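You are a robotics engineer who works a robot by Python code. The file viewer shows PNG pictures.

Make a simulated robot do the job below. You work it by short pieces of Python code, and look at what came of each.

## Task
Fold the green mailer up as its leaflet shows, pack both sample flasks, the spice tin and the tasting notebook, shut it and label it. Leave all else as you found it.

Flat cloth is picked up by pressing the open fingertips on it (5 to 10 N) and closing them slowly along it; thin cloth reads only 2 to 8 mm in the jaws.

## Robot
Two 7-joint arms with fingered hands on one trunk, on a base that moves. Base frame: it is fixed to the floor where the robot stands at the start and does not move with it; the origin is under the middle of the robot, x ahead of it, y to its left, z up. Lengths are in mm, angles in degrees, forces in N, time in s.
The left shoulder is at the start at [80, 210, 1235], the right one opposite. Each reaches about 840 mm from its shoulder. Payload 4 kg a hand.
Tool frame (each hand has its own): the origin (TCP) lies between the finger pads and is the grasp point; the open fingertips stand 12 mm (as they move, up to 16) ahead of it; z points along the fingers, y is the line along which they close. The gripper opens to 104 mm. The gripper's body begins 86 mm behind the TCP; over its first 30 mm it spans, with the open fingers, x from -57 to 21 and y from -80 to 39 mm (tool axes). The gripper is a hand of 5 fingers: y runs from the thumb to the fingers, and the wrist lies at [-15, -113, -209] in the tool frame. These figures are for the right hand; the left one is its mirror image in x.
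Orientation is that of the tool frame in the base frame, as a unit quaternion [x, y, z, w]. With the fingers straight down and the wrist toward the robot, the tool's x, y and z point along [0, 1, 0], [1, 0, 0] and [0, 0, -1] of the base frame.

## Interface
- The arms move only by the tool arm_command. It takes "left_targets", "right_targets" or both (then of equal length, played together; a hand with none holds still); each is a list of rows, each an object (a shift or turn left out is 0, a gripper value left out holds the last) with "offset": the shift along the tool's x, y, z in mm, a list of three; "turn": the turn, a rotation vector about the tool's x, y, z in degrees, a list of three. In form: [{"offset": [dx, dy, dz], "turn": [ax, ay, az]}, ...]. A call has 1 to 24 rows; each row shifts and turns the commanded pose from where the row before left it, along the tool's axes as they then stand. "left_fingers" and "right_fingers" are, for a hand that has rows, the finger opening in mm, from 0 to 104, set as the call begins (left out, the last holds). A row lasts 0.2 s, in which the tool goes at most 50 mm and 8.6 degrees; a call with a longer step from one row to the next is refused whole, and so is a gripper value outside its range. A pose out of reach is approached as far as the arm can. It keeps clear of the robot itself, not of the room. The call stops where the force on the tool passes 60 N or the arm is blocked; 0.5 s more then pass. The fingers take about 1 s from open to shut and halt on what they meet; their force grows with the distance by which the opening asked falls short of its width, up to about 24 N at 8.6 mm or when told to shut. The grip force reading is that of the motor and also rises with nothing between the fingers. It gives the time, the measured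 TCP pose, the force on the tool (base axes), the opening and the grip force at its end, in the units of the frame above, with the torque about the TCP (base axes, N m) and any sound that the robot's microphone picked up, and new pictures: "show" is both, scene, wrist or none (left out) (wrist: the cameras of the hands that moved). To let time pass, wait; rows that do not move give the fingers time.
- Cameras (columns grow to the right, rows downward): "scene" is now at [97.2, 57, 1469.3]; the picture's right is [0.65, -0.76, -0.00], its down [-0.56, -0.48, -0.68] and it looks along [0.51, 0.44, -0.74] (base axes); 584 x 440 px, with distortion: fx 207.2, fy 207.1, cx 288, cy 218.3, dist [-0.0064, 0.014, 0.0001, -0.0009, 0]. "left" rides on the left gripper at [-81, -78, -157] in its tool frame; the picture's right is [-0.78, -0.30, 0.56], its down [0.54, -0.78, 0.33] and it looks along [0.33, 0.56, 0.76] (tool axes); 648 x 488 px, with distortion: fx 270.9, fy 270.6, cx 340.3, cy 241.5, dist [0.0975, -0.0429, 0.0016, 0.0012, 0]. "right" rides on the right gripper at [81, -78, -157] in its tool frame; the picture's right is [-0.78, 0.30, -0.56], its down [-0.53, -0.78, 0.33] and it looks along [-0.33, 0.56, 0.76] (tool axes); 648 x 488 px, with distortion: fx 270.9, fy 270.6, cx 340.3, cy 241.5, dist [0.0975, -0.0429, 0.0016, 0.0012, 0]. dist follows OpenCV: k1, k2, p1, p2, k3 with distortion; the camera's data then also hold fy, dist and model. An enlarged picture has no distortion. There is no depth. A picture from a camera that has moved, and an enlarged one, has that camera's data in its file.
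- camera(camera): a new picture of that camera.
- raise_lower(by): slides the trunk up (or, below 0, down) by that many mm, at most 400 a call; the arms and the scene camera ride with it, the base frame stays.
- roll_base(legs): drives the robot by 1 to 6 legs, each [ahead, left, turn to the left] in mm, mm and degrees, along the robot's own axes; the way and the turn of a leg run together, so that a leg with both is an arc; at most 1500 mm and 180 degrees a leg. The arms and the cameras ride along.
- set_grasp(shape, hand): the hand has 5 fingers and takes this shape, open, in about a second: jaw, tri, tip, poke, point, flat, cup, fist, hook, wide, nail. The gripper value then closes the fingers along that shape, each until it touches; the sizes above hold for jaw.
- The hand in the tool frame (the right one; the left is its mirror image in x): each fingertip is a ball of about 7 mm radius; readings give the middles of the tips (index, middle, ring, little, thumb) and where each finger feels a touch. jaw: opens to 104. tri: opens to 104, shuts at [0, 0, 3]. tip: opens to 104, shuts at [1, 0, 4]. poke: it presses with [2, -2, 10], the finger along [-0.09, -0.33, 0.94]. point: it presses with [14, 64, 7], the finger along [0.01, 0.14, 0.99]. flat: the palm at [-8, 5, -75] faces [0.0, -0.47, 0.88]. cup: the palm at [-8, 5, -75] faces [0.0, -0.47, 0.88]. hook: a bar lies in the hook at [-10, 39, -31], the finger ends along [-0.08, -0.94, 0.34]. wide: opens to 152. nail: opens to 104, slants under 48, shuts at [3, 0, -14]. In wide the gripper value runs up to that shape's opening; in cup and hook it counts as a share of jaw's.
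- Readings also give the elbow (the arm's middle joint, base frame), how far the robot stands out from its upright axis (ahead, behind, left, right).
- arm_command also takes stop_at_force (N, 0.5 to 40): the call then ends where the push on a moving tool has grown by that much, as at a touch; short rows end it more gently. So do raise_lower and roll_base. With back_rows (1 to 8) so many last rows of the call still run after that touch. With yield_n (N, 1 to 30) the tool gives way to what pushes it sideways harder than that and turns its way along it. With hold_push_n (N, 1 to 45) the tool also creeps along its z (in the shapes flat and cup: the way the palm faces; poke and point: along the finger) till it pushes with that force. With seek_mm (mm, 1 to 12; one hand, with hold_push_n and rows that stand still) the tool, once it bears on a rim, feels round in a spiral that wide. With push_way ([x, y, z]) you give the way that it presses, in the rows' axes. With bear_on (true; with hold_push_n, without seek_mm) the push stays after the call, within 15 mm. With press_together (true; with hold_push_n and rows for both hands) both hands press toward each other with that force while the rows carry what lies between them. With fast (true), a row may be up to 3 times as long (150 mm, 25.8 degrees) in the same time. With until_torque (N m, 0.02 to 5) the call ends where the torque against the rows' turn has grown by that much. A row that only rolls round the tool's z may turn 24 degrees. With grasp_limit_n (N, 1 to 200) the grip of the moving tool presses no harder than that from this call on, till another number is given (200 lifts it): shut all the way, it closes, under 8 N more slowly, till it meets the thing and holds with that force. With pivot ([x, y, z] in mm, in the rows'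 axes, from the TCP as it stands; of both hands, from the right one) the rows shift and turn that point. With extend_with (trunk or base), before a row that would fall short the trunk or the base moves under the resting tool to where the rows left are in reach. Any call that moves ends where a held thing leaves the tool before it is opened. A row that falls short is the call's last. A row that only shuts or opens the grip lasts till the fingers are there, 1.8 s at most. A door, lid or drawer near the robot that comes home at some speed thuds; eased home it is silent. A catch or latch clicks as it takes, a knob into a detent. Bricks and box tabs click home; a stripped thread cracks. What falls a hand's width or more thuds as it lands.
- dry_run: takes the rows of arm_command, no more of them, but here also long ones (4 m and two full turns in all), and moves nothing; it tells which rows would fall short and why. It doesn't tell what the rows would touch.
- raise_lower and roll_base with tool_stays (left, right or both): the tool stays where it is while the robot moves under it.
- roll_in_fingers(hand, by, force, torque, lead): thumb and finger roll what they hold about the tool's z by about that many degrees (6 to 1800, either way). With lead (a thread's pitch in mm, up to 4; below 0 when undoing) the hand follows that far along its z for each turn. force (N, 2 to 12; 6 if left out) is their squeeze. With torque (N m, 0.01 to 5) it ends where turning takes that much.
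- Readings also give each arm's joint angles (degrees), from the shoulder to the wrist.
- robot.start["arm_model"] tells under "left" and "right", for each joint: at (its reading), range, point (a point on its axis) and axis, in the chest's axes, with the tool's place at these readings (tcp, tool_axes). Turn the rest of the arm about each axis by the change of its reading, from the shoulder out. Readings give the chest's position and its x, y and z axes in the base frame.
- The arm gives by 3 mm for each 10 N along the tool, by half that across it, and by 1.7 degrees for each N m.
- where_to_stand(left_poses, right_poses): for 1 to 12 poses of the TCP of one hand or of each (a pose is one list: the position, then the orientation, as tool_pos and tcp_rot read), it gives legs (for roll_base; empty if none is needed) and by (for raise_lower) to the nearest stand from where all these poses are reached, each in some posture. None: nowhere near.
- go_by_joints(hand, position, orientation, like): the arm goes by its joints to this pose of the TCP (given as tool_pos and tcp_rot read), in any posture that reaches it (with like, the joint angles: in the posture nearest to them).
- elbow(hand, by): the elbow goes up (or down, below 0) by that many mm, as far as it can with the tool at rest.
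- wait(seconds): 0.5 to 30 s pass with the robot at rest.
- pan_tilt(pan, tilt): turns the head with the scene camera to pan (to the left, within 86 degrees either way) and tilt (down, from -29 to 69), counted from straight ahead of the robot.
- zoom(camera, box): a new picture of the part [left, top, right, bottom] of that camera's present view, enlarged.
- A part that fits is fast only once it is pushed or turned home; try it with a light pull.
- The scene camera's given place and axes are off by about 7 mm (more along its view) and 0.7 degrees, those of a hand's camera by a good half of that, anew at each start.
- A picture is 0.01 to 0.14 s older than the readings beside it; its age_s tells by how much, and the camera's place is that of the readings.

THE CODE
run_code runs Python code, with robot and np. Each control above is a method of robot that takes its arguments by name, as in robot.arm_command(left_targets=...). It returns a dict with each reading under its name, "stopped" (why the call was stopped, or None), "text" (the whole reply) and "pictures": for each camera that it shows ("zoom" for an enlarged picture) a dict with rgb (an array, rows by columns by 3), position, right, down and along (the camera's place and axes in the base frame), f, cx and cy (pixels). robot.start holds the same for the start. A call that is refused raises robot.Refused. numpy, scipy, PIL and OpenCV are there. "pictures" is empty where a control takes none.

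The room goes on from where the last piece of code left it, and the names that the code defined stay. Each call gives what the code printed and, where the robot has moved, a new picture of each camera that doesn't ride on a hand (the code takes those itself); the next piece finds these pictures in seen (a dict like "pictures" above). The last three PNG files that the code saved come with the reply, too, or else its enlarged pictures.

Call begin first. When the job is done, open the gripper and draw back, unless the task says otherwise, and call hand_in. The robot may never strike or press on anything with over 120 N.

Request:
begin()

```text
The code runs in /workdir/runs/start0.
time_s: 0.0
left_tool_pos: [311.8, 388.6, 978.8]
left_tcp_rot: [0.708, 0.706, -0.001, 0.0]
left_wrist_force: [-0.4, -0.8, -0.4]
left_torque: [-0.02, 0.0, -0.02]
left_width: 103.7
left_grasp_force: 0.1
left_shape: jaw
left_fingertips: [[-6.0, 58.1, 1.7], [11.2, 59.2, 4.0], [27.6, 59.8, -0.1], [42.8, 56.9, -18.5], [0.0, -59.1, 1.9]]
left_joint angles: [65.0, 14.9, -6.8, 127.3, 36.4, -115.1, -34.3]
left_elbow: [102.2, 263.6, 940.0]
right_tool_pos: [493.6, 8.8, 1054.7]
right_tcp_rot: [0.707, 0.707, -0.002, 0.0]
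right_wrist_force: [-0.4, -0.1, 0.4]
right_torque: [-0.03, 0.0, 0.03]
right_width: 103.8
right_grasp_force: 0.0
right_shape: jaw
right_fingertips: [[6.4, 58.1, 2.8], [-11.1, 58.9, 4.3], [-27.8, 59.0, -0.4], [-43.2, 56.9, -18.8], [0.4, -59.3, 2.2]]
right_joint angles: [-34.4, 45.7, -0.2, 98.1, -21.3, -110.7, 21.0]
right_elbow: [246.9, -99.0, 1011.7]
trunk travel left (down, up): [-610.0, 230.0]
robot x, y, heading: [1.3, 1.4, -0.2]
stands out: [570.0, 270.0, 453.0, 298.0]
chest position: [3.0, 1.2, 1235.1]
chest axes: [[1.0, 0.0, -0.0019], [0.0, 1.0, -0.0011], [0.0019, 0.0011, 1.0]]
head pan, tilt: [40.7, 47.3]
at 0 s; pictures: scene
```

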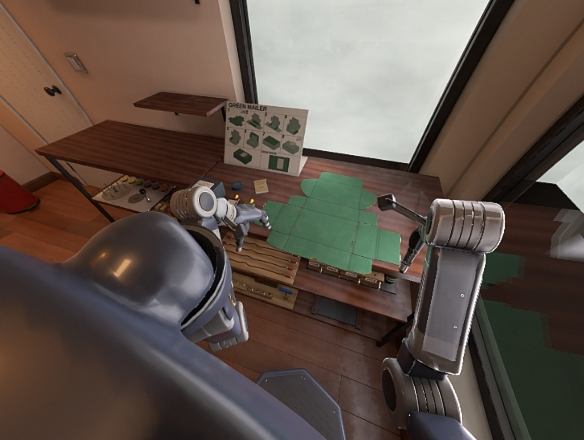

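```python
from PIL import Image
print(robot.start.keys())
print(robot.start['text'] if 'text' in robot.start else '')
r=robot.zoom(camera='scene',box=[215,90,325,180])
p=r['pictures']['zoom']
print({k:v for k,v in p.items() if k!='rgb'}, p['rgb'].shape)
Image.fromarray(p['rgb']).save('z1.png')
r=robot.zoom(camera='scene',box=[190,150,430,330])
Image.fromarray(r['pictures']['zoom']['rgb']).save('z2.png')
```

```text
dict_keys(['stopped', 'text', 'time_s', 'left_tool_pos', 'left_tcp_rot', 'left_wrist_force', 'left_torque', 'left_width', 'left_grasp_force', 'left_shape', 'left_fingertips', 'left_joint angles', 'left_elbow', 'right_tool_pos', 'right_tcp_rot', 'right_wrist_force', 'right_torque', 'right_width', 'right_grasp_force', 'right_shape', 'right_fingertips', 'right_joint angles', 'right_elbow', 'trunk travel left (down, up)', 'robot x, y, heading', 'stands out', 'chest position', 'chest axes', 'head pan, tilt', 'pictures', 'arm_model'])
time_s: 0.0
left_tool_pos: [311.8, 388.6, 978.8]
left_tcp_rot: [0.708, 0.706, -0.001, 0.0]
left_wrist_force: [-0.4, -0.8, -0.4]
left_torque: [-0.02, 0.0, -0.02]
left_width: 103.7
left_grasp_force: 0.1
left_shape: jaw
left_fingertips: [[-6.0, 58.1, 1.7], [11.2, 59.2, 4.0], [27.6, 59.8, -0.1], [42.8, 56.9, -18.5], [0.0, -59.1, 1.9]]
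left_joint angles: [65.0, 14.9, -6.8, 127.3, 36.4, -115.1, -34.3]
left_elbow: [102.2, 263.6, 940.0]
right_tool_pos: [493.6, 8.8, 1054.7]
right_tcp_rot: [0.707, 0.707, -0.002, 0.0]
right_wrist_force: [-0.4, -0.1, 0.4]
right_torque: [-0.03, 0.0, 0.03]
right_width: 103.8
right_grasp_force: 0.0
right_shape: jaw
right_fingertips: [[6.4, 58.1, 2.8], [-11.1, 58.9, 4.3], [-27.8, 59.0, -0.4], [-43.2, 56.9, -18.8], [0.4, -59.3, 2.2]]
right_joint angles: [-34.4, 45.7, -0.2, 98.1, -21.3, -110.7, 21.0]
right_elbow: [246.9, -99.0, 1011.7]
trunk travel left (down, up): [-610.0, 230.0]
robot x, y, heading: [1.3, 1.4, -0.2]
stands out: [570.0, 270.0, 453.0, 298.0]
chest position: [3.0, 1.2, 1235.1]
chest axes: [[1.0, 0.0, -0.0019], [0.0, 1.0, -0.0011], [0.0019, 0.0011, 1.0]]
head pan, tilt: [40.7, 47.3]
{'position': array([  97.2,   57. , 1469.3]), 'right': array([ 6.518e-01, -7.584e-01, -4.000e-04]), 'down': array([-0.5591, -0.4801, -0.676 ]), 'along': array([ 0.5124,  0.4408, -0.7369]), 'f': 1017.8, 'cx': 379.9, 'cy': 631.0, 'age_s': 0.033} (443, 584, 3)
at 0 s; pictures: z1.png, z2.png
```

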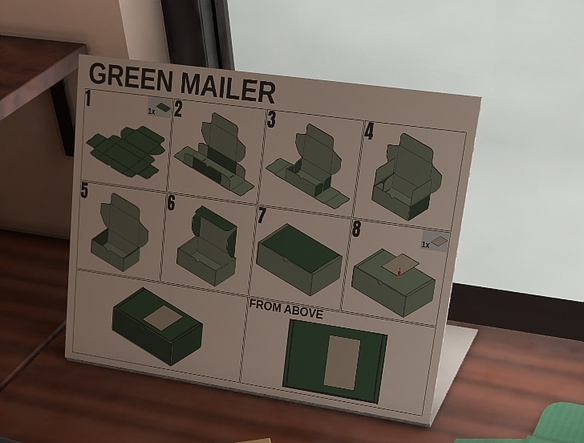

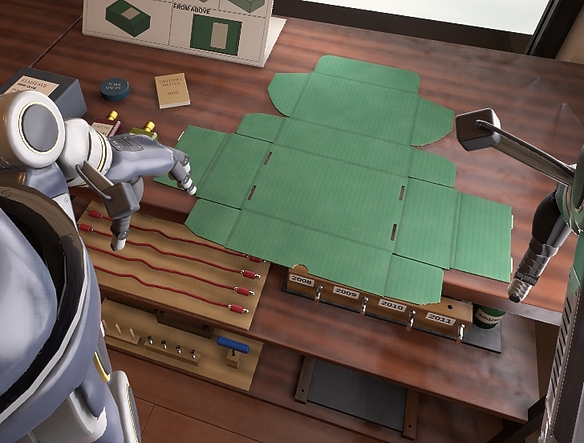

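```python
def Z(box,name,cam='scene',scale=1):
    r=robot.zoom(camera=cam,box=box)
    p=r['pictures']['zoom']
    im=Image.fromarray(p['rgb'])
    if scale!=1: im=im.resize((int(im.width*scale),int(im.height*scale)),Image.LANCZOS)
    im.save(name)
    return p
Z([225,105,270,140],'z1.png',scale=1.6)
Z([265,108,310,143],'z2.png',scale=1.6)
Z([225,125,310,175],'z3.png',scale=1.6)
print(robot.start['arm_model'])
```

```text
{'left': {'at': [65.02, 14.92, -6.82, 127.31, 36.4, -115.07, -34.3], 'range': [[-107.0, 107.0], [-66.0, 124.0], [-147.0, 147.0], [2.0, 147.0], [-164.0, 164.0], [-115.0, 115.0], [-172.0, 172.0]], 'point': [[77.5, 208.5, 70.5], [77.6, 208.6, 0.5], [87.6, 229.7, -86.4], [100.6, 262.6, -294.4], [125.3, 297.8, -206.3], [194.7, 401.7, -45.1], [237.0, 401.8, -100.9]], 'axis': [[-0.0019, -0.0011, 1.0], [0.9064, -0.4224, 0.0013], [-0.1106, -0.2345, 0.9658], [0.8516, -0.5233, -0.0295], [-0.3404, -0.5094, -0.7903], [0.449, -0.8266, 0.3394], [-0.6041, -0.0009, 0.7969]], 'slides': [False, False, False, False, False, False, False], 'tcp': [308.8, 387.0, -254.0], 'tool_axes': [[0.0001, 1.0, 0.0012], [1.0, -0.0001, 0.0028], [0.0028, 0.0012, -1.0]]}, 'right': {'at': [-34.41, 45.74, -0.17, 98.14, -21.34, -110.66, 20.97], 'range': [[-107.0, 107.0], [-66.0, 124.0], [-147.0, 147.0], [2.0, 147.0], [-164.0, 164.0], [-115.0, 115.0], [-172.0, 172.0]], 'point': [[77.5, -211.5, 70.0], [77.6, -211.4, 0.0], [130.9, -174.9, -62.7], [243.8, -97.7, -223.2], [276.8, -74.7, -133.8], [375.4, -6.4, 31.3], [417.7, -6.4, -24.5]], 'axis': [[0.0019, 0.0011, -1.0], [0.5651, -0.825, 0.0002], [0.5922, 0.4055, -0.6963], [0.5668, -0.8238, 0.0023], [0.4831, 0.3346, 0.8091], [0.2852, -0.9338, 0.2159], [0.6042, 0.0002, -0.7969]], 'slides': [False, False, False, False, False, False, False], 'tcp':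 [489.5, 8.6, -177.6], 'tool_axes': [[0.0, 1.0, 0.0003], [1.0, 0.0, 0.003], [0.003, 0.0003, -1.0]]}}
at 0 s; pictures: z1.png, z2.png, z3.png
```

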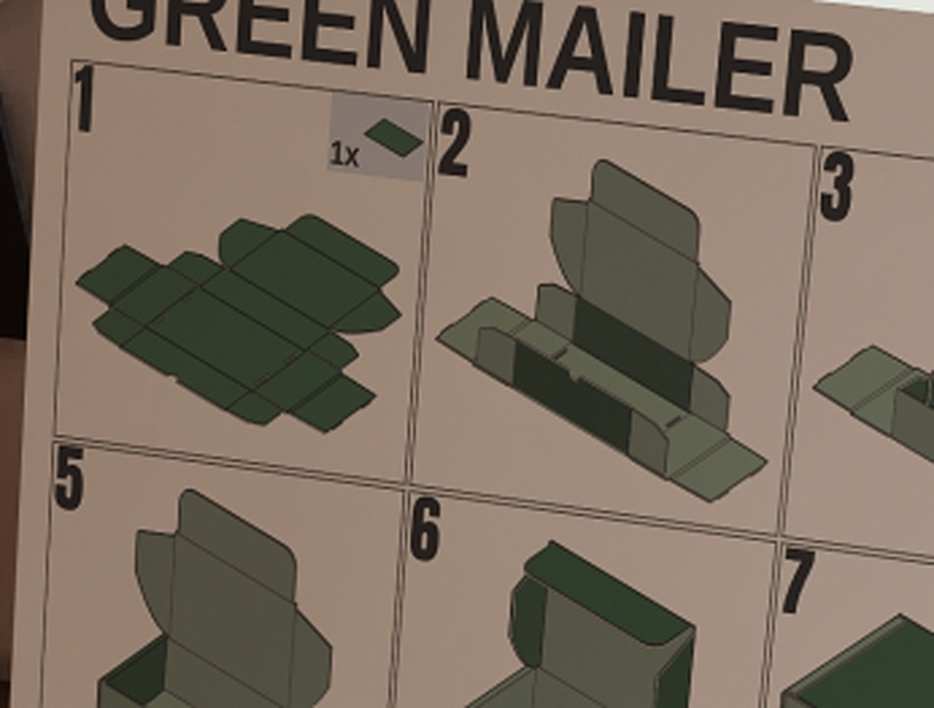

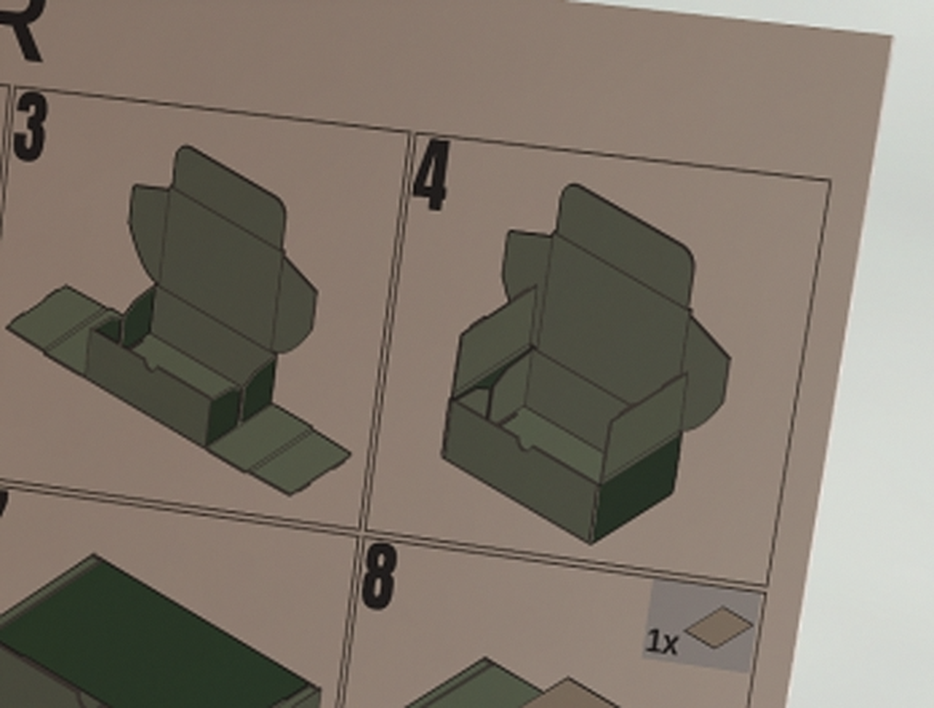

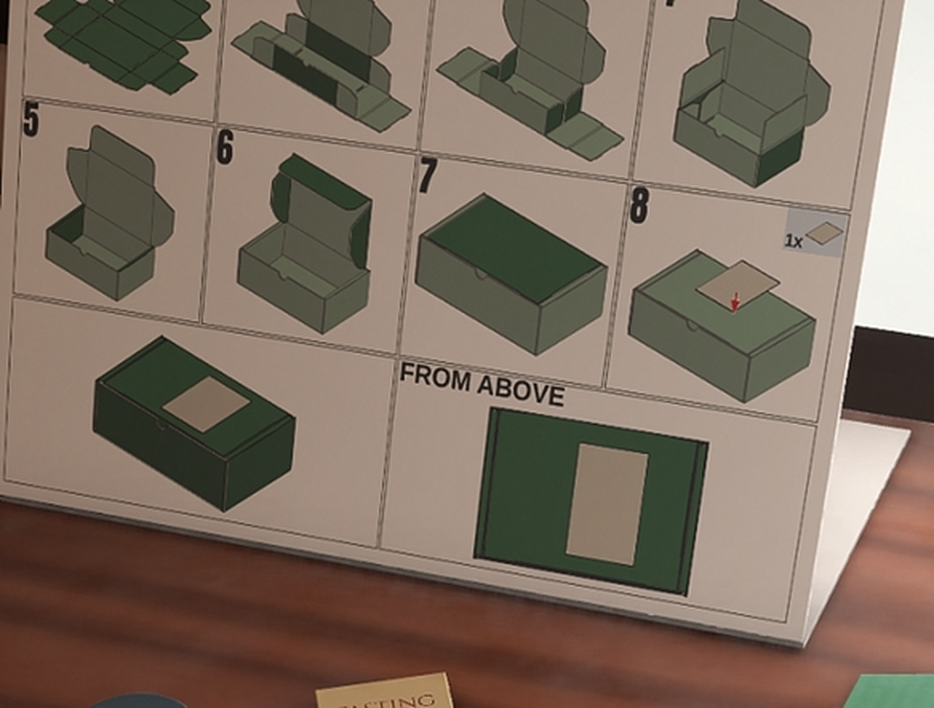

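```python
import cv2, json
from scipy.spatial.transform import Rotation as Rot
np.set_printoptions(precision=1,suppress=True,linewidth=160)
def cam(c):
    return robot.camera(camera=c)['pictures'][c]
def save(p,name,scale=1):
    im=Image.fromarray(p['rgb'] if isinstance(p,dict) else p)
    if scale!=1: im=im.resize((int(im.width*scale),int(im.height*scale)),Image.LANCZOS)
    im.save(name)
pl=cam('left'); pr=cam('right'); ps=cam('scene')
for p in (pl,pr,ps): print({k:v for k,v in p.items() if k!='rgb'})
save(pl,'l.png',1.5); save(pr,'r.png',1.5); save(ps,'s.png',2)
```

```text
{'position': array([ 235.1,  307.3, 1135.3]), 'right': array([-0.3, -0.8, -0.6]), 'down': array([-0.8,  0.5, -0.3]), 'along': array([ 0.6,  0.3, -0.8]), 'f': 270.9, 'cx': 340.3, 'cy': 241.5, 'fy': 270.6, 'dist': array([ 0.1, -0. ,  0. ,  0. ,  0. ]), 'model': 'radial', 'age_s': 0.028}
{'position': array([ 415.3,   94.7, 1211.6]), 'right': array([ 0.3, -0.8,  0.6]), 'down': array([-0.8, -0.5, -0.3]), 'along': array([ 0.6, -0.3, -0.8]), 'f': 270.9, 'cx': 340.3, 'cy': 241.5, 'fy': 270.6, 'dist': array([ 0.1, -0. ,  0. ,  0. ,  0. ]), 'model': 'radial', 'age_s': 0.019}
{'position': array([  97.2,   57. , 1469.3]), 'right': array([ 0.7, -0.8, -0. ]), 'down': array([-0.6, -0.5, -0.7]), 'along': array([ 0.5,  0.4, -0.7]), 'f': 207.2, 'cx': 288.0, 'cy': 218.3, 'fy': 207.1, 'dist': array([-0.,  0.,  0., -0.,  0.]), 'model': 'radial', 'age_s': 0.033}
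at 0 s; pictures: l.png, r.png, s.png
```

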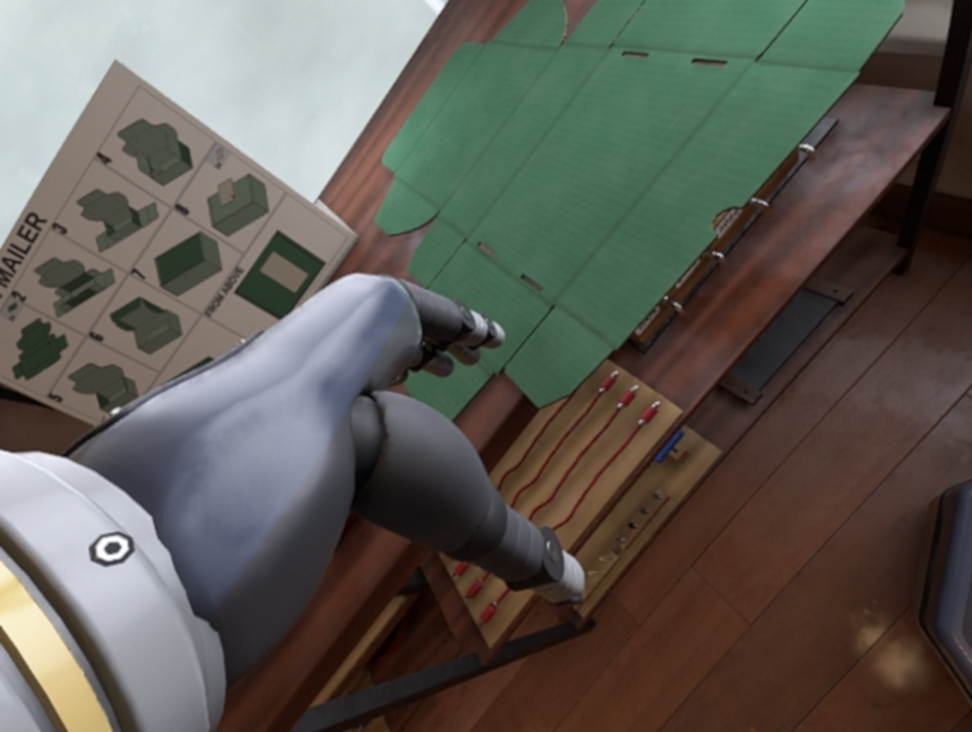

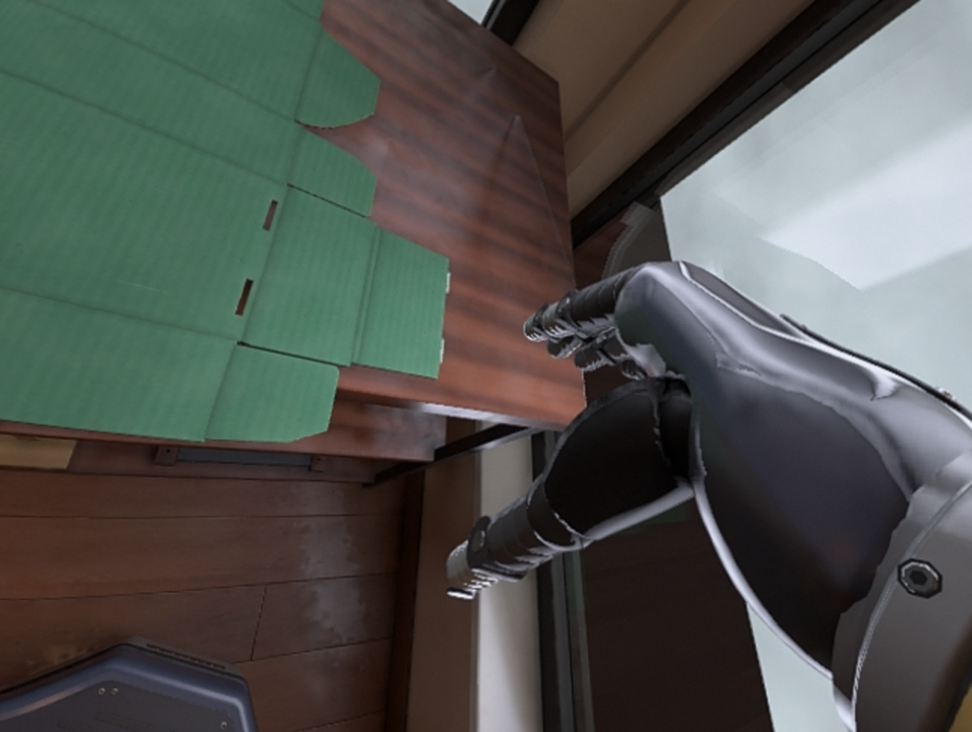

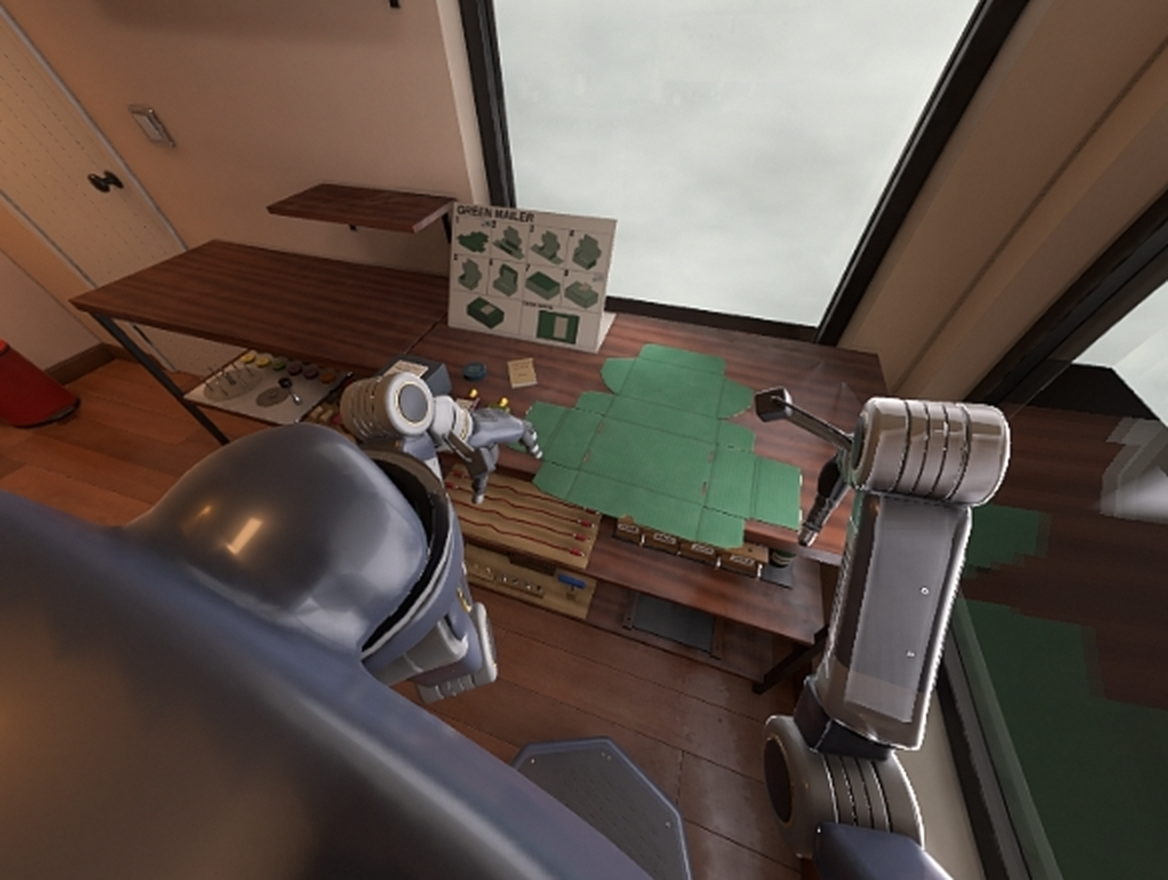

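```python
def K_of(p):
    return np.array([[p['f'],0,p['cx']],[0,p.get('fy',p['f']),p['cy']],[0,0,1.]])
def D_of(p):
    return np.array(p['dist'],float) if 'dist' in p else np.zeros(5)
def Rc(p): return np.array([p['right'],p['down'],p['along']],float)
def ray(p,u,v):
    n=cv2.undistortPointsIter(np.array([[[u,v]]],float),K_of(p),D_of(p),None,None,(cv2.TERM_CRITERIA_COUNT|cv2.TERM_CRITERIA_EPS,50,1e-9))[0,0]
    d=Rc(p).T@np.array([n[0],n[1],1.]); return np.array(p['position'],float),d/np.linalg.norm(d)
def onz(p,u,v,z):
    o,d=ray(p,u,v); return o+d*(z-o[2])/d[2]
def onplane(p,u,v,p0,n):
    o,d=ray(p,u,v); n=np.array(n,float); return o+d*((np.array(p0)-o)@n)/(d@n)
def proj(p,X):
    X=np.atleast_2d(np.array(X,float)); c=(X-p['position'])@Rc(p).T
    x=c[:,0]/c[:,2]; y=c[:,1]/c[:,2]; k1,k2,p1,p2,k3=D_of(p); r2=x*x+y*y
    f=1+k1*r2+k2*r2*r2+k3*r2**3
    xd=x*f+2*p1*x*y+p2*(r2+2*x*x); yd=y*f+p1*(r2+2*y*y)+2*p2*x*y
    uv=np.stack([p['f']*xd+p['cx'],p.get('fy',p['f'])*yd+p['cy']],1)
    uv[(c[:,2]<=0)|(r2>3.2)]=-1e4
    return uv
def tri(*obs):
    A=np.zeros((3,3));b=np.zeros(3);rs=[]
    for p,u,v in obs:
        o,d=ray(p,u,v);M=np.eye(3)-np.outer(d,d);A+=M;b+=M@o;rs.append((o,M))
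    X=np.linalg.solve(A,b)
    return X,[round(float(np.linalg.norm(M@(X-o))),1) for o,M in rs]
print(tri((pl,635/1.5,54/1.5),(pr,271/1.5,214/1.5)))
print(tri((pl,709/1.5,62/1.5),(pr,244/1.5,297/1.5)))
print(tri((pl,709/1.5,62/1.5),(pr,244/1.5,297/1.5),(ps,706/2,488/2)))
def ortho(p,z,x0,x1,y0,y1,s=1.0,grid=50,name=None):
    # picture: up = +x, left = +y
    xs=np.arange(x1,x0,-1/s); ys=np.arange(y1,y0,-1/s)
    XX,YY=np.meshgrid(xs,ys,indexing='ij')
    uv=proj(p,np.stack([XX.ravel(),YY.ravel(),np.full(XX.size,z)],1)).astype(np.float32)
    im=cv2.remap(p['rgb'],uv[:,0].reshape(XX.shape),uv[:,1].reshape(XX.shape),cv2.INTER_CUBIC)
    im=np.ascontiguousarray(im)
    if grid:
        ov=im.copy()
        for x in np.arange(np.ceil(x0/grid)*grid,x1,grid):
            r=int(round((x1-x)*s)); cv2.line(ov,(0,r),(im.shape[1],r),(255,255,0),1); cv2.putText(im,str(int(x)),(2,r-2),0,0.4,(255,255,255),1); cv2.putText(ov,str(int(x)),(2,r-2),0,0.4,(255,255,255),1)
        for y in np.arange(np.ceil(y0/grid)*grid,y1,grid):
            c=int(round((y1-y)*s)); cv2.line(ov,(c,0),(c,im.shape[0]),(255,255,0),1); cv2.putText(im,str(int(y)),(c+2,12),0,0.4,(255,255,255),1); cv2.putText(ov,str(int(y)),(c+2,12),0,0.4,(255,255,255),1)
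        im=cv2.addWeighted(im,0.75,ov,0.25,0)
    if name: Image.fromarray(im).save(name)
    return im
```

```text
(array([646.8, 197.2, 867.8]), [4.7, 4.7])
(array([569.6, 169.8, 867.1]), [4.2, 4.2])
(array([572.6, 167. , 864.6]), [3.3, 6.4, 5.0])
at 0 s; pictures: none, as the robot has not moved
```

```python
z1=Z([190,150,430,330],'z2.png')
ortho(z1,865,350,1100,-200,900,1.0,50,'o1.png');
ortho(pr,865,350,1100,-200,500,1.2,50,'o2.png');
```

```text
at 0 s; pictures: z2.png, o1.png, o2.png
```

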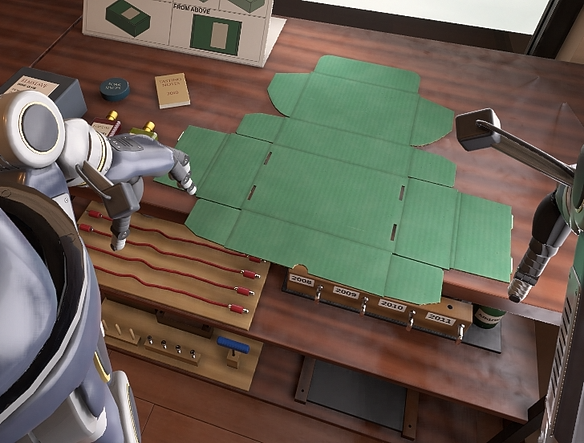

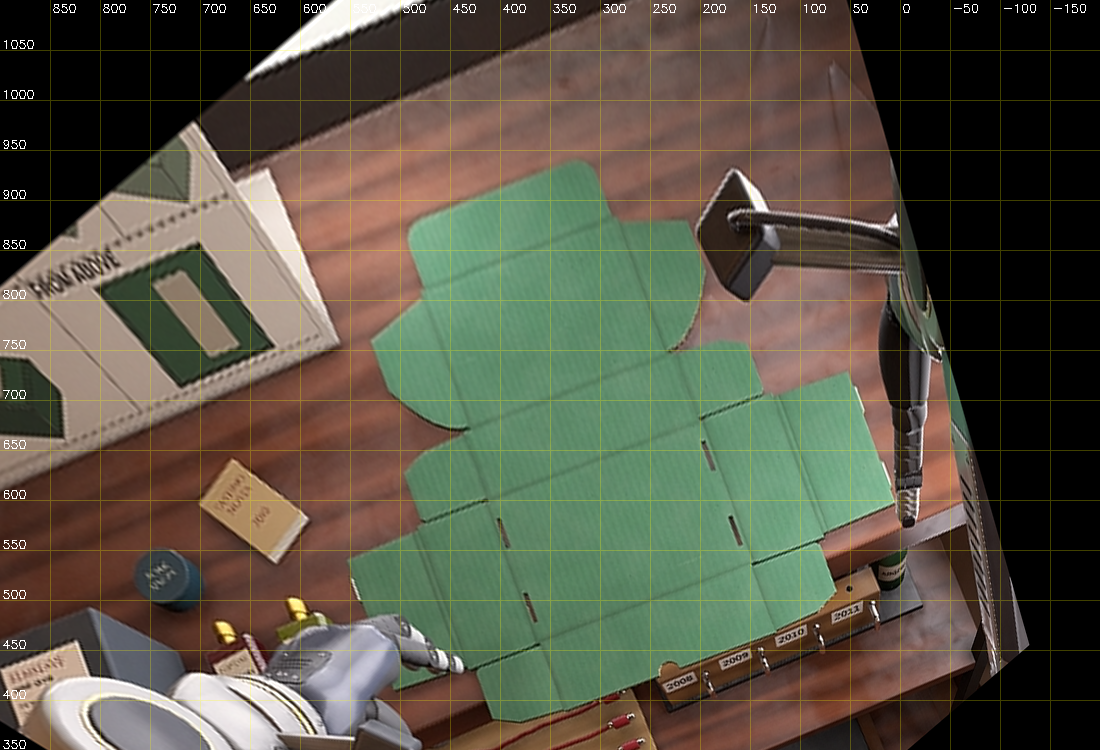

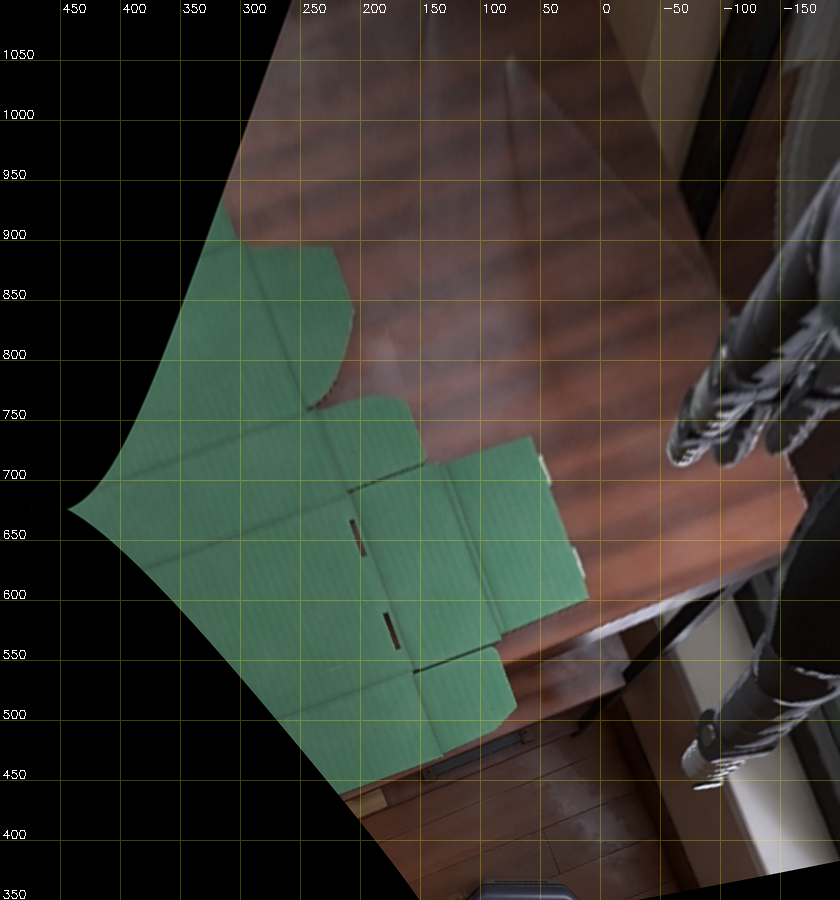

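```python
import time
r=robot.pan_tilt(pan=-30,tilt=55); save(r['pictures']['scene'],'a.png',1.7); pA=r['pictures']['scene']
r=robot.pan_tilt(pan=20,tilt=69); save(r['pictures']['scene'],'b.png',1.7); pB=r['pictures']['scene']
r=robot.pan_tilt(pan=45,tilt=40); 
print(r['text'])
```

```text
time_s: 4.7
left_tool_pos: [312.0, 388.9, 978.9]
left_tcp_rot: [0.708, 0.706, -0.001, 0.0]
left_wrist_force: [-0.1, 1.6, -0.2]
left_torque: [0.01, -0.01, 0.0]
left_width: 103.7
left_grasp_force: 0.1
left_shape: jaw
left_fingertips: [[-6.0, 58.1, 1.7], [11.2, 59.2, 4.0], [27.6, 59.8, -0.1], [42.8, 56.9, -18.5], [0.0, -59.1, 1.9]]
left_joint angles: [65.0, 15.1, -6.8, 127.2, 36.4, -115.2, -34.2]
left_elbow: [104.7, 262.6, 940.6]
right_tool_pos: [493.5, 8.9, 1054.3]
right_tcp_rot: [0.707, 0.707, -0.002, 0.001]
right_wrist_force: [0.0, 0.4, 0.6]
right_torque: [-0.01, -0.03, -0.01]
right_width: 103.8
right_grasp_force: 0.0
right_shape: jaw
right_fingertips: [[6.4, 58.1, 2.8], [-11.1, 58.9, 4.3], [-27.8, 59.0, -0.4], [-43.2, 56.9, -18.8], [0.4, -59.3, 2.2]]
right_joint angles: [-34.4, 45.7, -0.2, 98.1, -21.4, -110.7, 21.0]
right_elbow: [245.6, -95.7, 1011.5]
trunk travel left (down, up): [-610.0, 230.0]
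robot x, y, heading: [1.3, 1.4, -0.2]
stands out: [570.0, 270.0, 454.0, 298.0]
chest position: [3.0, 1.2, 1235.1]
chest axes: [[1.0, 0.0, -0.0019], [0.0, 1.0, -0.0011], [0.0019, 0.0011, 1.0]]
head pan, tilt: [44.9, 40.1]
at 5 s; pictures: scene, a.png, b.png
```

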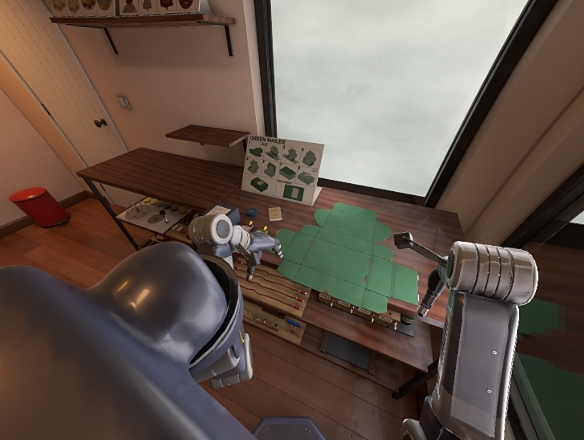

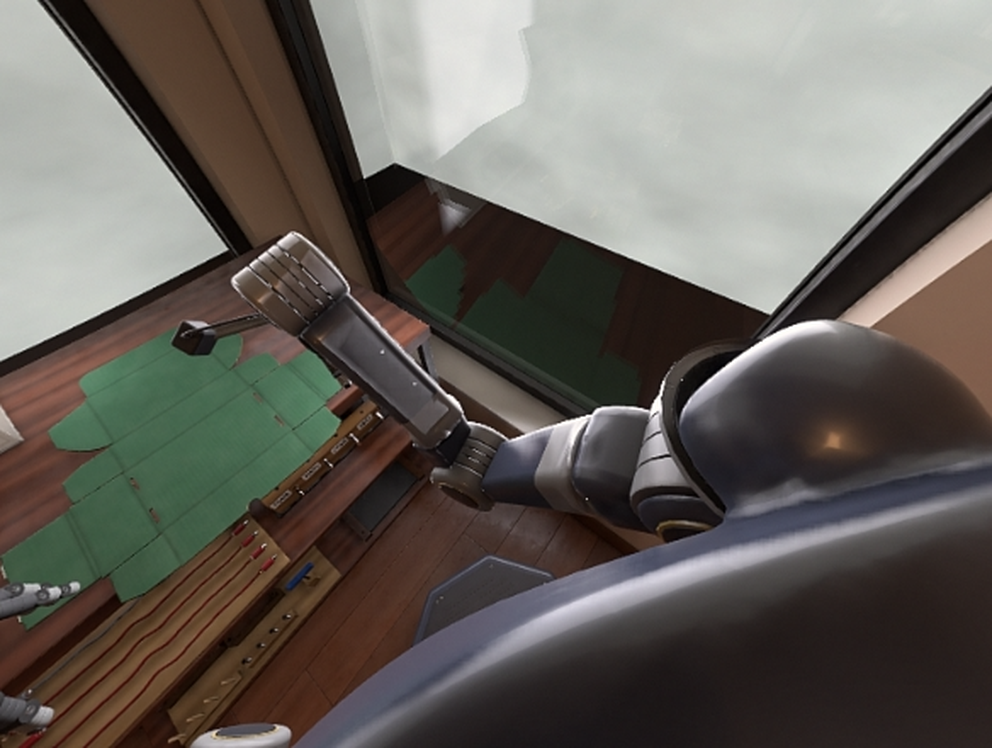

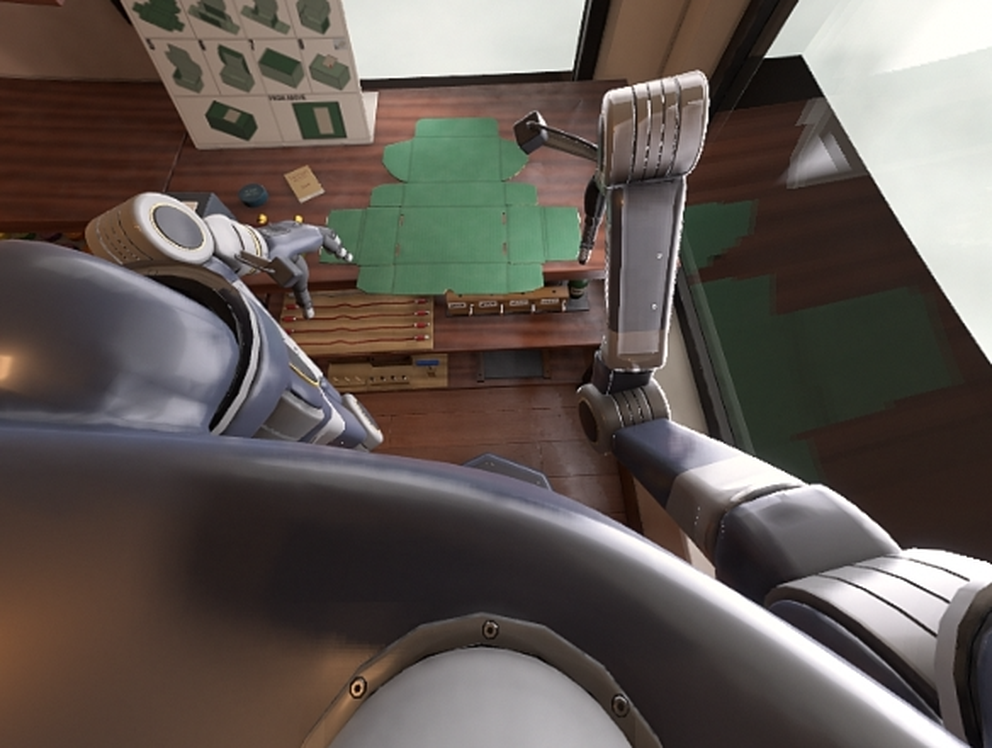

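```python
r=robot.raise_lower(by=120)
print(r['left_tool_pos'],r['right_tool_pos'],r['stopped'])
r=robot.roll_base(legs=[[0,60,20.5],[90,20,0]])
print(r['text'])
r=robot.pan_tilt(pan=10,tilt=55)
```

```text
[311.4, 389.2, 1098.3] [493.2, 11.9, 1174.9] None
time_s: 9.6
left_tool_pos: [223.8, 585.8, 1098.2]
left_tcp_rot: [0.571, 0.821, -0.002, 0.0]
left_wrist_force: [0.4, 0.5, -0.2]
left_torque: [0.0, -0.04, -0.03]
left_width: 103.7
left_grasp_force: 0.1
left_shape: jaw
left_fingertips: [[-6.0, 58.1, 1.7], [11.2, 59.2, 4.0], [27.6, 59.8, -0.1], [42.8, 56.9, -18.5], [0.0, -59.1, 1.9]]
left_joint angles: [64.6, 15.0, -6.3, 127.4, 36.4, -115.3, -34.3]
left_elbow: [69.4, 390.8, 1058.2]
right_tool_pos: [526.1, 293.5, 1175.2]
right_tcp_rot: [0.57, 0.822, -0.002, 0.0]
right_wrist_force: [-0.1, 0.8, 0.2]
right_torque: [0.01, 0.03, 0.0]
right_width: 103.6
right_grasp_force: 0.0
right_shape: jaw
right_fingertips: [[6.4, 58.1, 2.8], [-11.1, 58.9, 4.3], [-27.8, 59.0, -0.4], [-43.2, 56.9, -18.8], [0.4, -59.3, 2.2]]
right_joint angles: [-34.5, 45.8, -0.1, 98.3, -21.4, -110.8, 20.8]
right_elbow: [330.3, 110.8, 1130.1]
trunk travel left (down, up): [-730.0, 110.0]
robot x, y, heading: [64.8, 111.6, 20.3]
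stands out: [571.0, 270.0, 454.0, 298.0]
chest position: [69.1, 114.8, 1353.8]
chest axes: [[0.9368, 0.3499, -0.003], [-0.3499, 0.9368, -0.0014], [0.0023, 0.0024, 1.0]]
head pan, tilt: [44.9, 40.1]
at 11 s; pictures: scene
```

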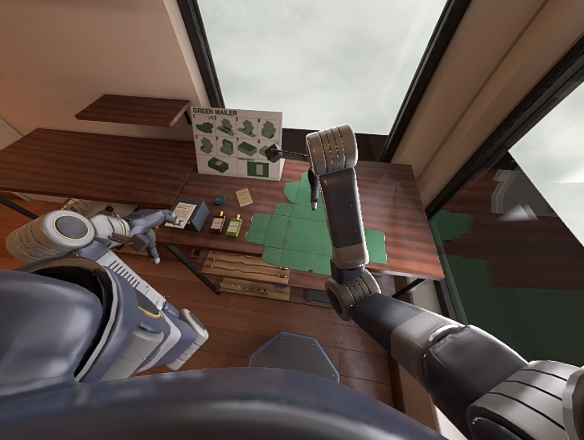

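```python
pz1=Z([160,180,270,262],'z1.png',scale=1.7)
pz2=Z([165,192,215,236],'z2.png',scale=1.5)
pz3=Z([205,182,265,240],'z3.png',scale=1.5)
```

```text
at 11 s; pictures: z1.png, z2.png, z3.png
```

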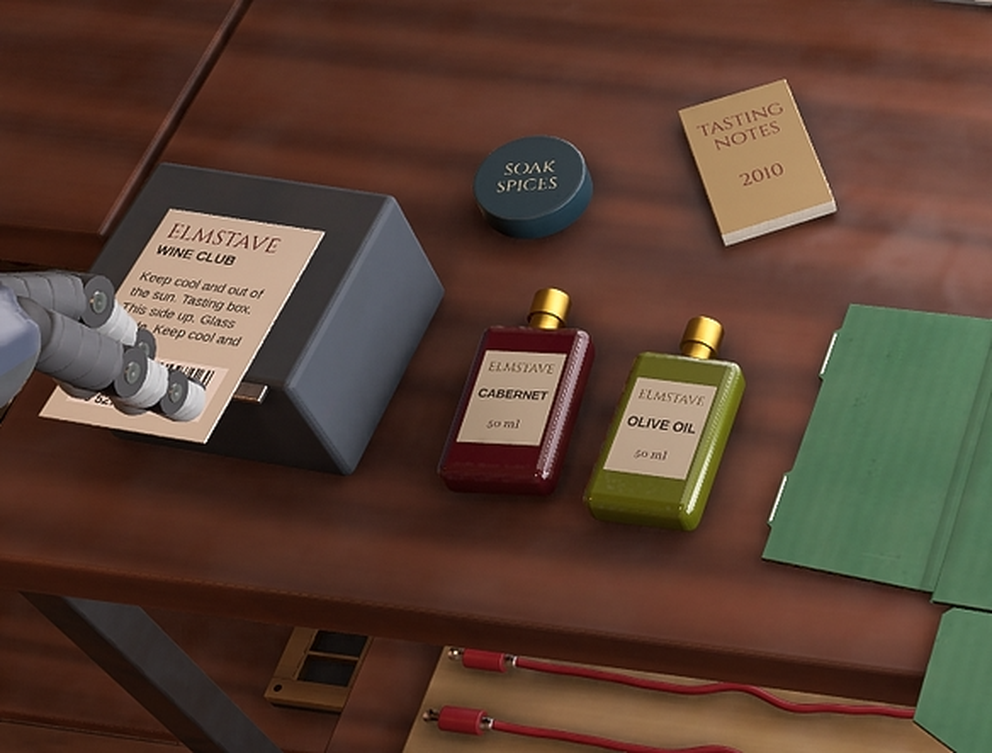

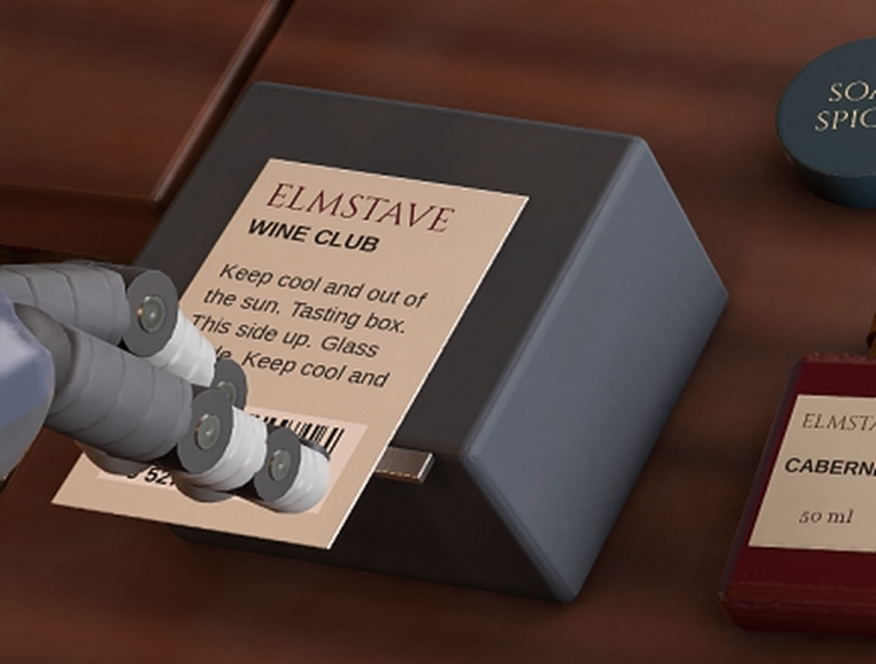

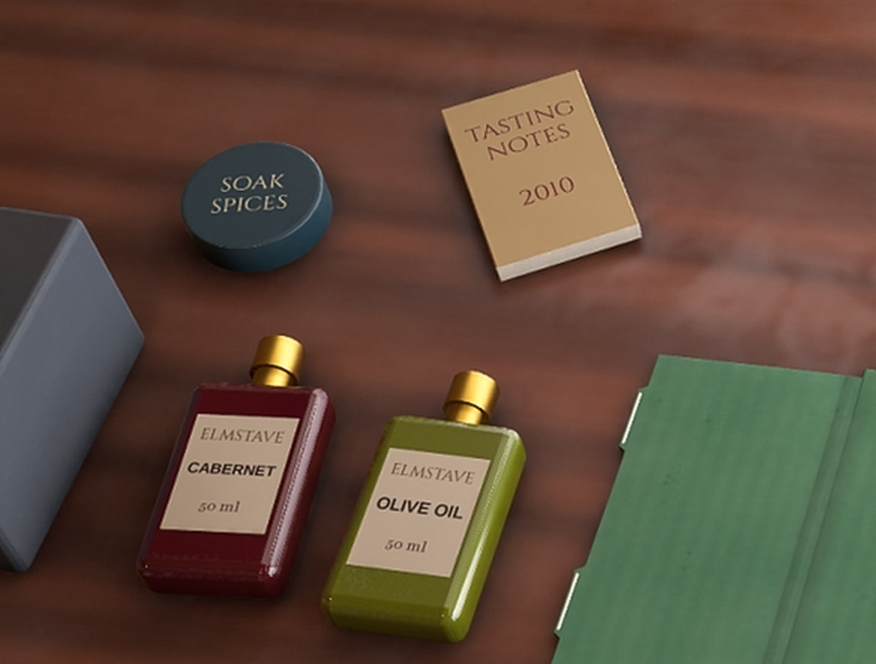

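```python
lib = r'''
TH=np.radians(20.5)
RD=Rot.from_euler('z',TH).as_matrix()   # desk -> base
def B(p): return RD@np.array(p,float)
def Dk(p): return RD.T@np.array(p,float)
def toD(p):
    q=dict(p)
    for k in ('position','right','down','along'): q[k]=Dk(p[k])
    return q
ST={}
def upd(r):
    for k,v in r.items():
        if k not in('pictures','text'): ST[k]=v
    return r
def pose(h):
    return Dk(ST[h+'_tool_pos']), RD.T@Rot.from_quat(ST[h+'_tcp_rot']).as_matrix()
def force(h): return Dk(ST[h+'_wrist_force'])
def tips(h):
    p,R=pose(h); return p+np.array(ST[h+'_fingertips'])@R.T
def unit(v):
    v=np.array(v,float); return v/np.linalg.norm(v)
def ori(z,y):
    z=unit(z); y=np.array(y,float); y=unit(y-z*(y@z)); return np.stack([np.cross(y,z),y,z],1)
def rot(ax,deg): return Rot.from_rotvec(unit(ax)*np.radians(deg)).as_matrix()
DOWN=ori([0,0,-1],[1,0,0])
def quatB(R): return Rot.from_matrix(RD@R).as_quat().tolist()
AM=robot.start['arm_model']
def chest():
    return Dk(ST['chest position']), RD.T@np.array(ST['chest axes']).T
def fk(h,q,ch=None):
    m=AM[h]; R=np.eye(3); t=np.zeros(3); pts=[]; axs=[]
    for i in range(7):
        a=np.array(m['axis'][i]); a=a/np.linalg.norm(a); p=np.array(m['point'][i])
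        pts.append(R@p+t); axs.append(R@a)
        Ri=Rot.from_rotvec(a*np.radians(q[i]-m['at'][i])).as_matrix()
        t=t+R@(p-Ri@p); R=R@Ri
    P=R@np.array(m['tcp'])+t; Rt=R@np.array(m['tool_axes']).T
    c,Rch=ch if ch is not None else chest()
    return Rch@P+c, Rch@Rt, np.array(pts)@Rch.T+c, np.array(axs)@Rch.T
def ik(h,P,R,q0,ch=None,it=80,margin=3):
    q=np.array(q0,float); rg=np.array(AM[h]['range']); lo=rg[:,0]+margin; hi=rg[:,1]-margin
    for k in range(it):
        p,Rt,pts,axs=fk(h,q,ch)
        e=np.concatenate([(P-p),200*Rot.from_matrix(R@Rt.T).as_rotvec()])
        if np.linalg.norm(e)<0.3: break
        J=np.concatenate([np.cross(axs,p-pts),200*axs],1).T
        act=np.ones(7,bool)
        for _ in range(3):
            Ja=J*act
            dq=np.degrees(Ja.T@np.linalg.solve(Ja@Ja.T+100*np.eye(6),e))
            bad=((q>=hi-1e-6)&(dq>0))|((q<=lo+1e-6)&(dq<0))
            if not bad.any(): break
            act&=~bad
        dq*=min(1,15/max(1e-9,np.abs(dq).max()))
        q=np.clip(q+dq,lo,hi)
    return q,float(np.linalg.norm(e)),pts
def status(hs=('left','right')):
    for h in hs:
        p,R=pose(h)
        print(h[0].upper(),'p',p,'z',np.round(R[:,2],2).tolist(),'y',np.round(R[:,1],2).tolist(),'F',force(h),'w',ST[h+'_width'],'g',ST[h+'_grasp_force'],ST[h+'_shape'],'q',np.round(ST[h+'_joint angles']).astype(int).tolist(),'elb',np.round(Dk(ST[h+'_elbow'])))
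CMD={}
def sync(h=None):
    for k in ([h] if h else ['left','right']): CMD[k]=pose(k)
def seg_n(a,b,step,ang):
    d=np.linalg.norm(b[0]-a[0]); t=np.degrees(Rot.from_matrix(a[1].T@b[1]).magnitude())
    return max(1,int(np.ceil(max(d/step,t/ang)-1e-6)))
def interp(a,b,n):
    rv=Rot.from_matrix(a[1].T@b[1]).as_rotvec()
    return [(a[0]+(b[0]-a[0])*k/n, a[1]@Rot.from_rotvec(rv*k/n).as_matrix()) for k in range(1,n+1)]
def rows_of(start,ps):
    rows=[];p,R=start
    for q,S in ps:
        rows.append({'offset':(R.T@(q-p)).round(3).tolist(),'turn':np.degrees(Rot.from_matrix(R.T@S).as_rotvec()).round(3).tolist()}); p,R=q,S
    return rows
BASEKEYS=set(robot.start.keys())
def extra(r):
    return {k:v for k,v in r.items() if k not in BASEKEYS}
def play(L=None,R=None,lf=None,rf=None,quiet=False,**kw):
    """L,R: dense lists of (pos,Rot) in the desk frame"""
    n=max(len(L or []),len(R or [])); r=None
    paths={'left':L,'right':R}
    for h in paths:
        if paths[h]: paths[h]=list(paths[h])+[paths[h][-1]]*(n-len(paths[h]))
    for i in range(0,n,24):
        a=dict(kw)
        for h,f in (('left',lf),('right',rf)):
            if paths[h]:
                a[h+'_targets']=rows_of(CMD[h],paths[h][i:i+24])
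                if f is not None and i==0: a[h+'_fingers']=f
        r=upd(robot.arm_command(**a)); LOG.append(r['text'])
        bad=False
        for h in paths:
            if paths[h]:
                CMD[h]=paths[h][min(i+23,n-1)]
                p,S=pose(h); e=np.linalg.norm(p-CMD[h][0]); ea=np.degrees(Rot.from_matrix(S.T@CMD[h][1]).magnitude())
                if r['stopped'] or 'hold_push_n' in kw or 'yield_n' in kw: sync(h)
                elif e>8 or ea>4:
                    print('  off target',h,p-CMD[h][0],round(ea,1)); sync(h); bad=True
        ex=extra(r)
        if ex and not quiet: print('  ',ex)
        if r['stopped']:
            print('  STOPPED:',r['stopped']); break
        if bad: break
    return r
LOG=[]
def path(h,wps,step=35,ang=7,start=None):
    cur=start or CMD[h]; out=[]
    for w in wps:
        if isinstance(w,tuple): w=(np.array(w[0],float) if w[0] is not None else cur[0], w[1] if w[1] is not None else cur[1])
        else: w=(np.array(w,float),cur[1])
        out+=interp(cur,w,seg_n(cur,w,step,ang)); cur=w
    return out
def go(h,*wps,step=35,ang=7,f=None,**kw):
    ps=path(h,wps,step,ang)
    return play(L=ps,lf=f,**kw) if h=='left' else play(R=ps,rf=f,**kw)
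def rel(h,d,**kw): return go(h,CMD[h][0]+np.array(d,float),**kw)
def grip(h,f,n=3,**kw):
    ps=[CMD[h]]*n
    return play(L=ps,lf=f,**kw) if h=='left' else play(R=ps,rf=f,**kw)
def dry(h,*wps):
    cur=CMD[h]; ps=[]
    for w in wps:
        w=(np.array(w[0],float),w[1]) if isinstance(w,tuple) else (np.array(w,float),cur[1]); ps.append(w); cur=w
    r=robot.dry_run(**{h+'_targets':rows_of(CMD[h],ps)}); return r['text']
def shape(h,s):
    r=upd(robot.set_grasp(shape=s,hand=h)); return r
def joints_to(h,P,R,like=None):
    a=dict(hand=h,position=B(P).tolist(),orientation=quatB(R))
    if like is not None: a['like']=[float(x) for x in like]
    r=upd(robot.go_by_joints(**a)); sync(h)
    if r['stopped']: print('STOPPED',r['stopped'])
    return r
def waitr(s=0.5): return upd(robot.wait(seconds=s))
def trunk(by,**kw):
    r=upd(robot.raise_lower(by=by,**kw)); sync(); return r
def head(pan,tilt):
    r=robot.pan_tilt(pan=pan,tilt=tilt); upd(r); return r
def C(c): return toD(robot.camera(camera=c)['pictures'][c])
def ZD(box,c='scene'): return toD(robot.zoom(camera=c,box=[float(b) for b in box])['pictures']['zoom'])
def look(X,half,c='scene',name=None,scale=1.6):
    """enlarge round the desk-frame point X, half width in mm"""
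    p=C(c); uv=proj(p,X)[0]; d=np.linalg.norm(np.array(X)-p['position']); ca=(np.array(X)-p['position'])@p['along']/d
    hw=half/d*p['f']/ca**1.5; H,W=p['rgb'].shape[:2]; hh=hw*H/W
    box=[max(0,uv[0]-hw),max(0,uv[1]-hh),min(W,uv[0]+hw),min(H,uv[1]+hh)]
    z=ZD(box,c)
    if name: save(z,name,scale)
    return z
'''
open('lib1.py','w').write(lib); exec(lib)
waitr(); sync(); status()
for h in ('left','right'):
    p,R,pts,axs=fk(h,ST[h+'_joint angles']); print(p-pose(h)[0],pts)
print(chest())
print(dry('right',([520,-200,1150],DOWN)))
```

```text
L p [ 412.5  469.3 1097.5] z [-0.0, -0.0, -1.0] y [1.0, 0.0, -0.0] F [ 0.5  0.  -0.2] w 103.7 g 0.0 jaw q [65, 15, -6, 127, 36, -115, -34] elb [ 202.  342. 1058.]
R p [ 594.4   91.9 1174.4] z [-0.0, -0.0, -1.0] y [1.0, 0.0, -0.0] F [-0.1  0.6  0.5] w 103.6 g 0.1 jaw q [-34, 46, 0, 98, -21, -111, 21] elb [ 348.  -12. 1130.]
[-1.4 -1.6  2. ] [[ 180.6  289.8 1424.5]
 [ 180.5  289.8 1354.5]
 [ 190.6  310.8 1267.6]
 [ 203.7  343.6 1059.6]
 [ 228.4  378.9 1147.7]
 [ 297.8  482.8 1308.8]
 [ 339.9  482.8 1252.9]]
[-2.5 -2.2  1.7] [[ 180.4 -130.2 1424.5]
 [ 180.4 -130.2 1354.5]
 [ 233.6  -93.7 1291.7]
 [ 346.2  -16.4 1131.1]
 [ 379.4    6.6 1220.4]
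 [ 478.3   75.  1385.3]
 [ 520.5   74.9 1329.4]]
(array([ 102.9,   81.2, 1354.4]), array([[ 1.,  0.,  0.],
       [-0.,  1.,  0.],
       [-0., -0.,  1.]]))
every row is in reach
right fingertips at the last pose, as now bent (base frame): [[609.0, 19.0, 1148.0], [616.0, 3.0, 1147.0], [622.0, -13.0, 1151.0], [625.0, -28.0, 1170.0], [501.0, -28.0, 1149.0]]
at 12 s; pictures: scene
```

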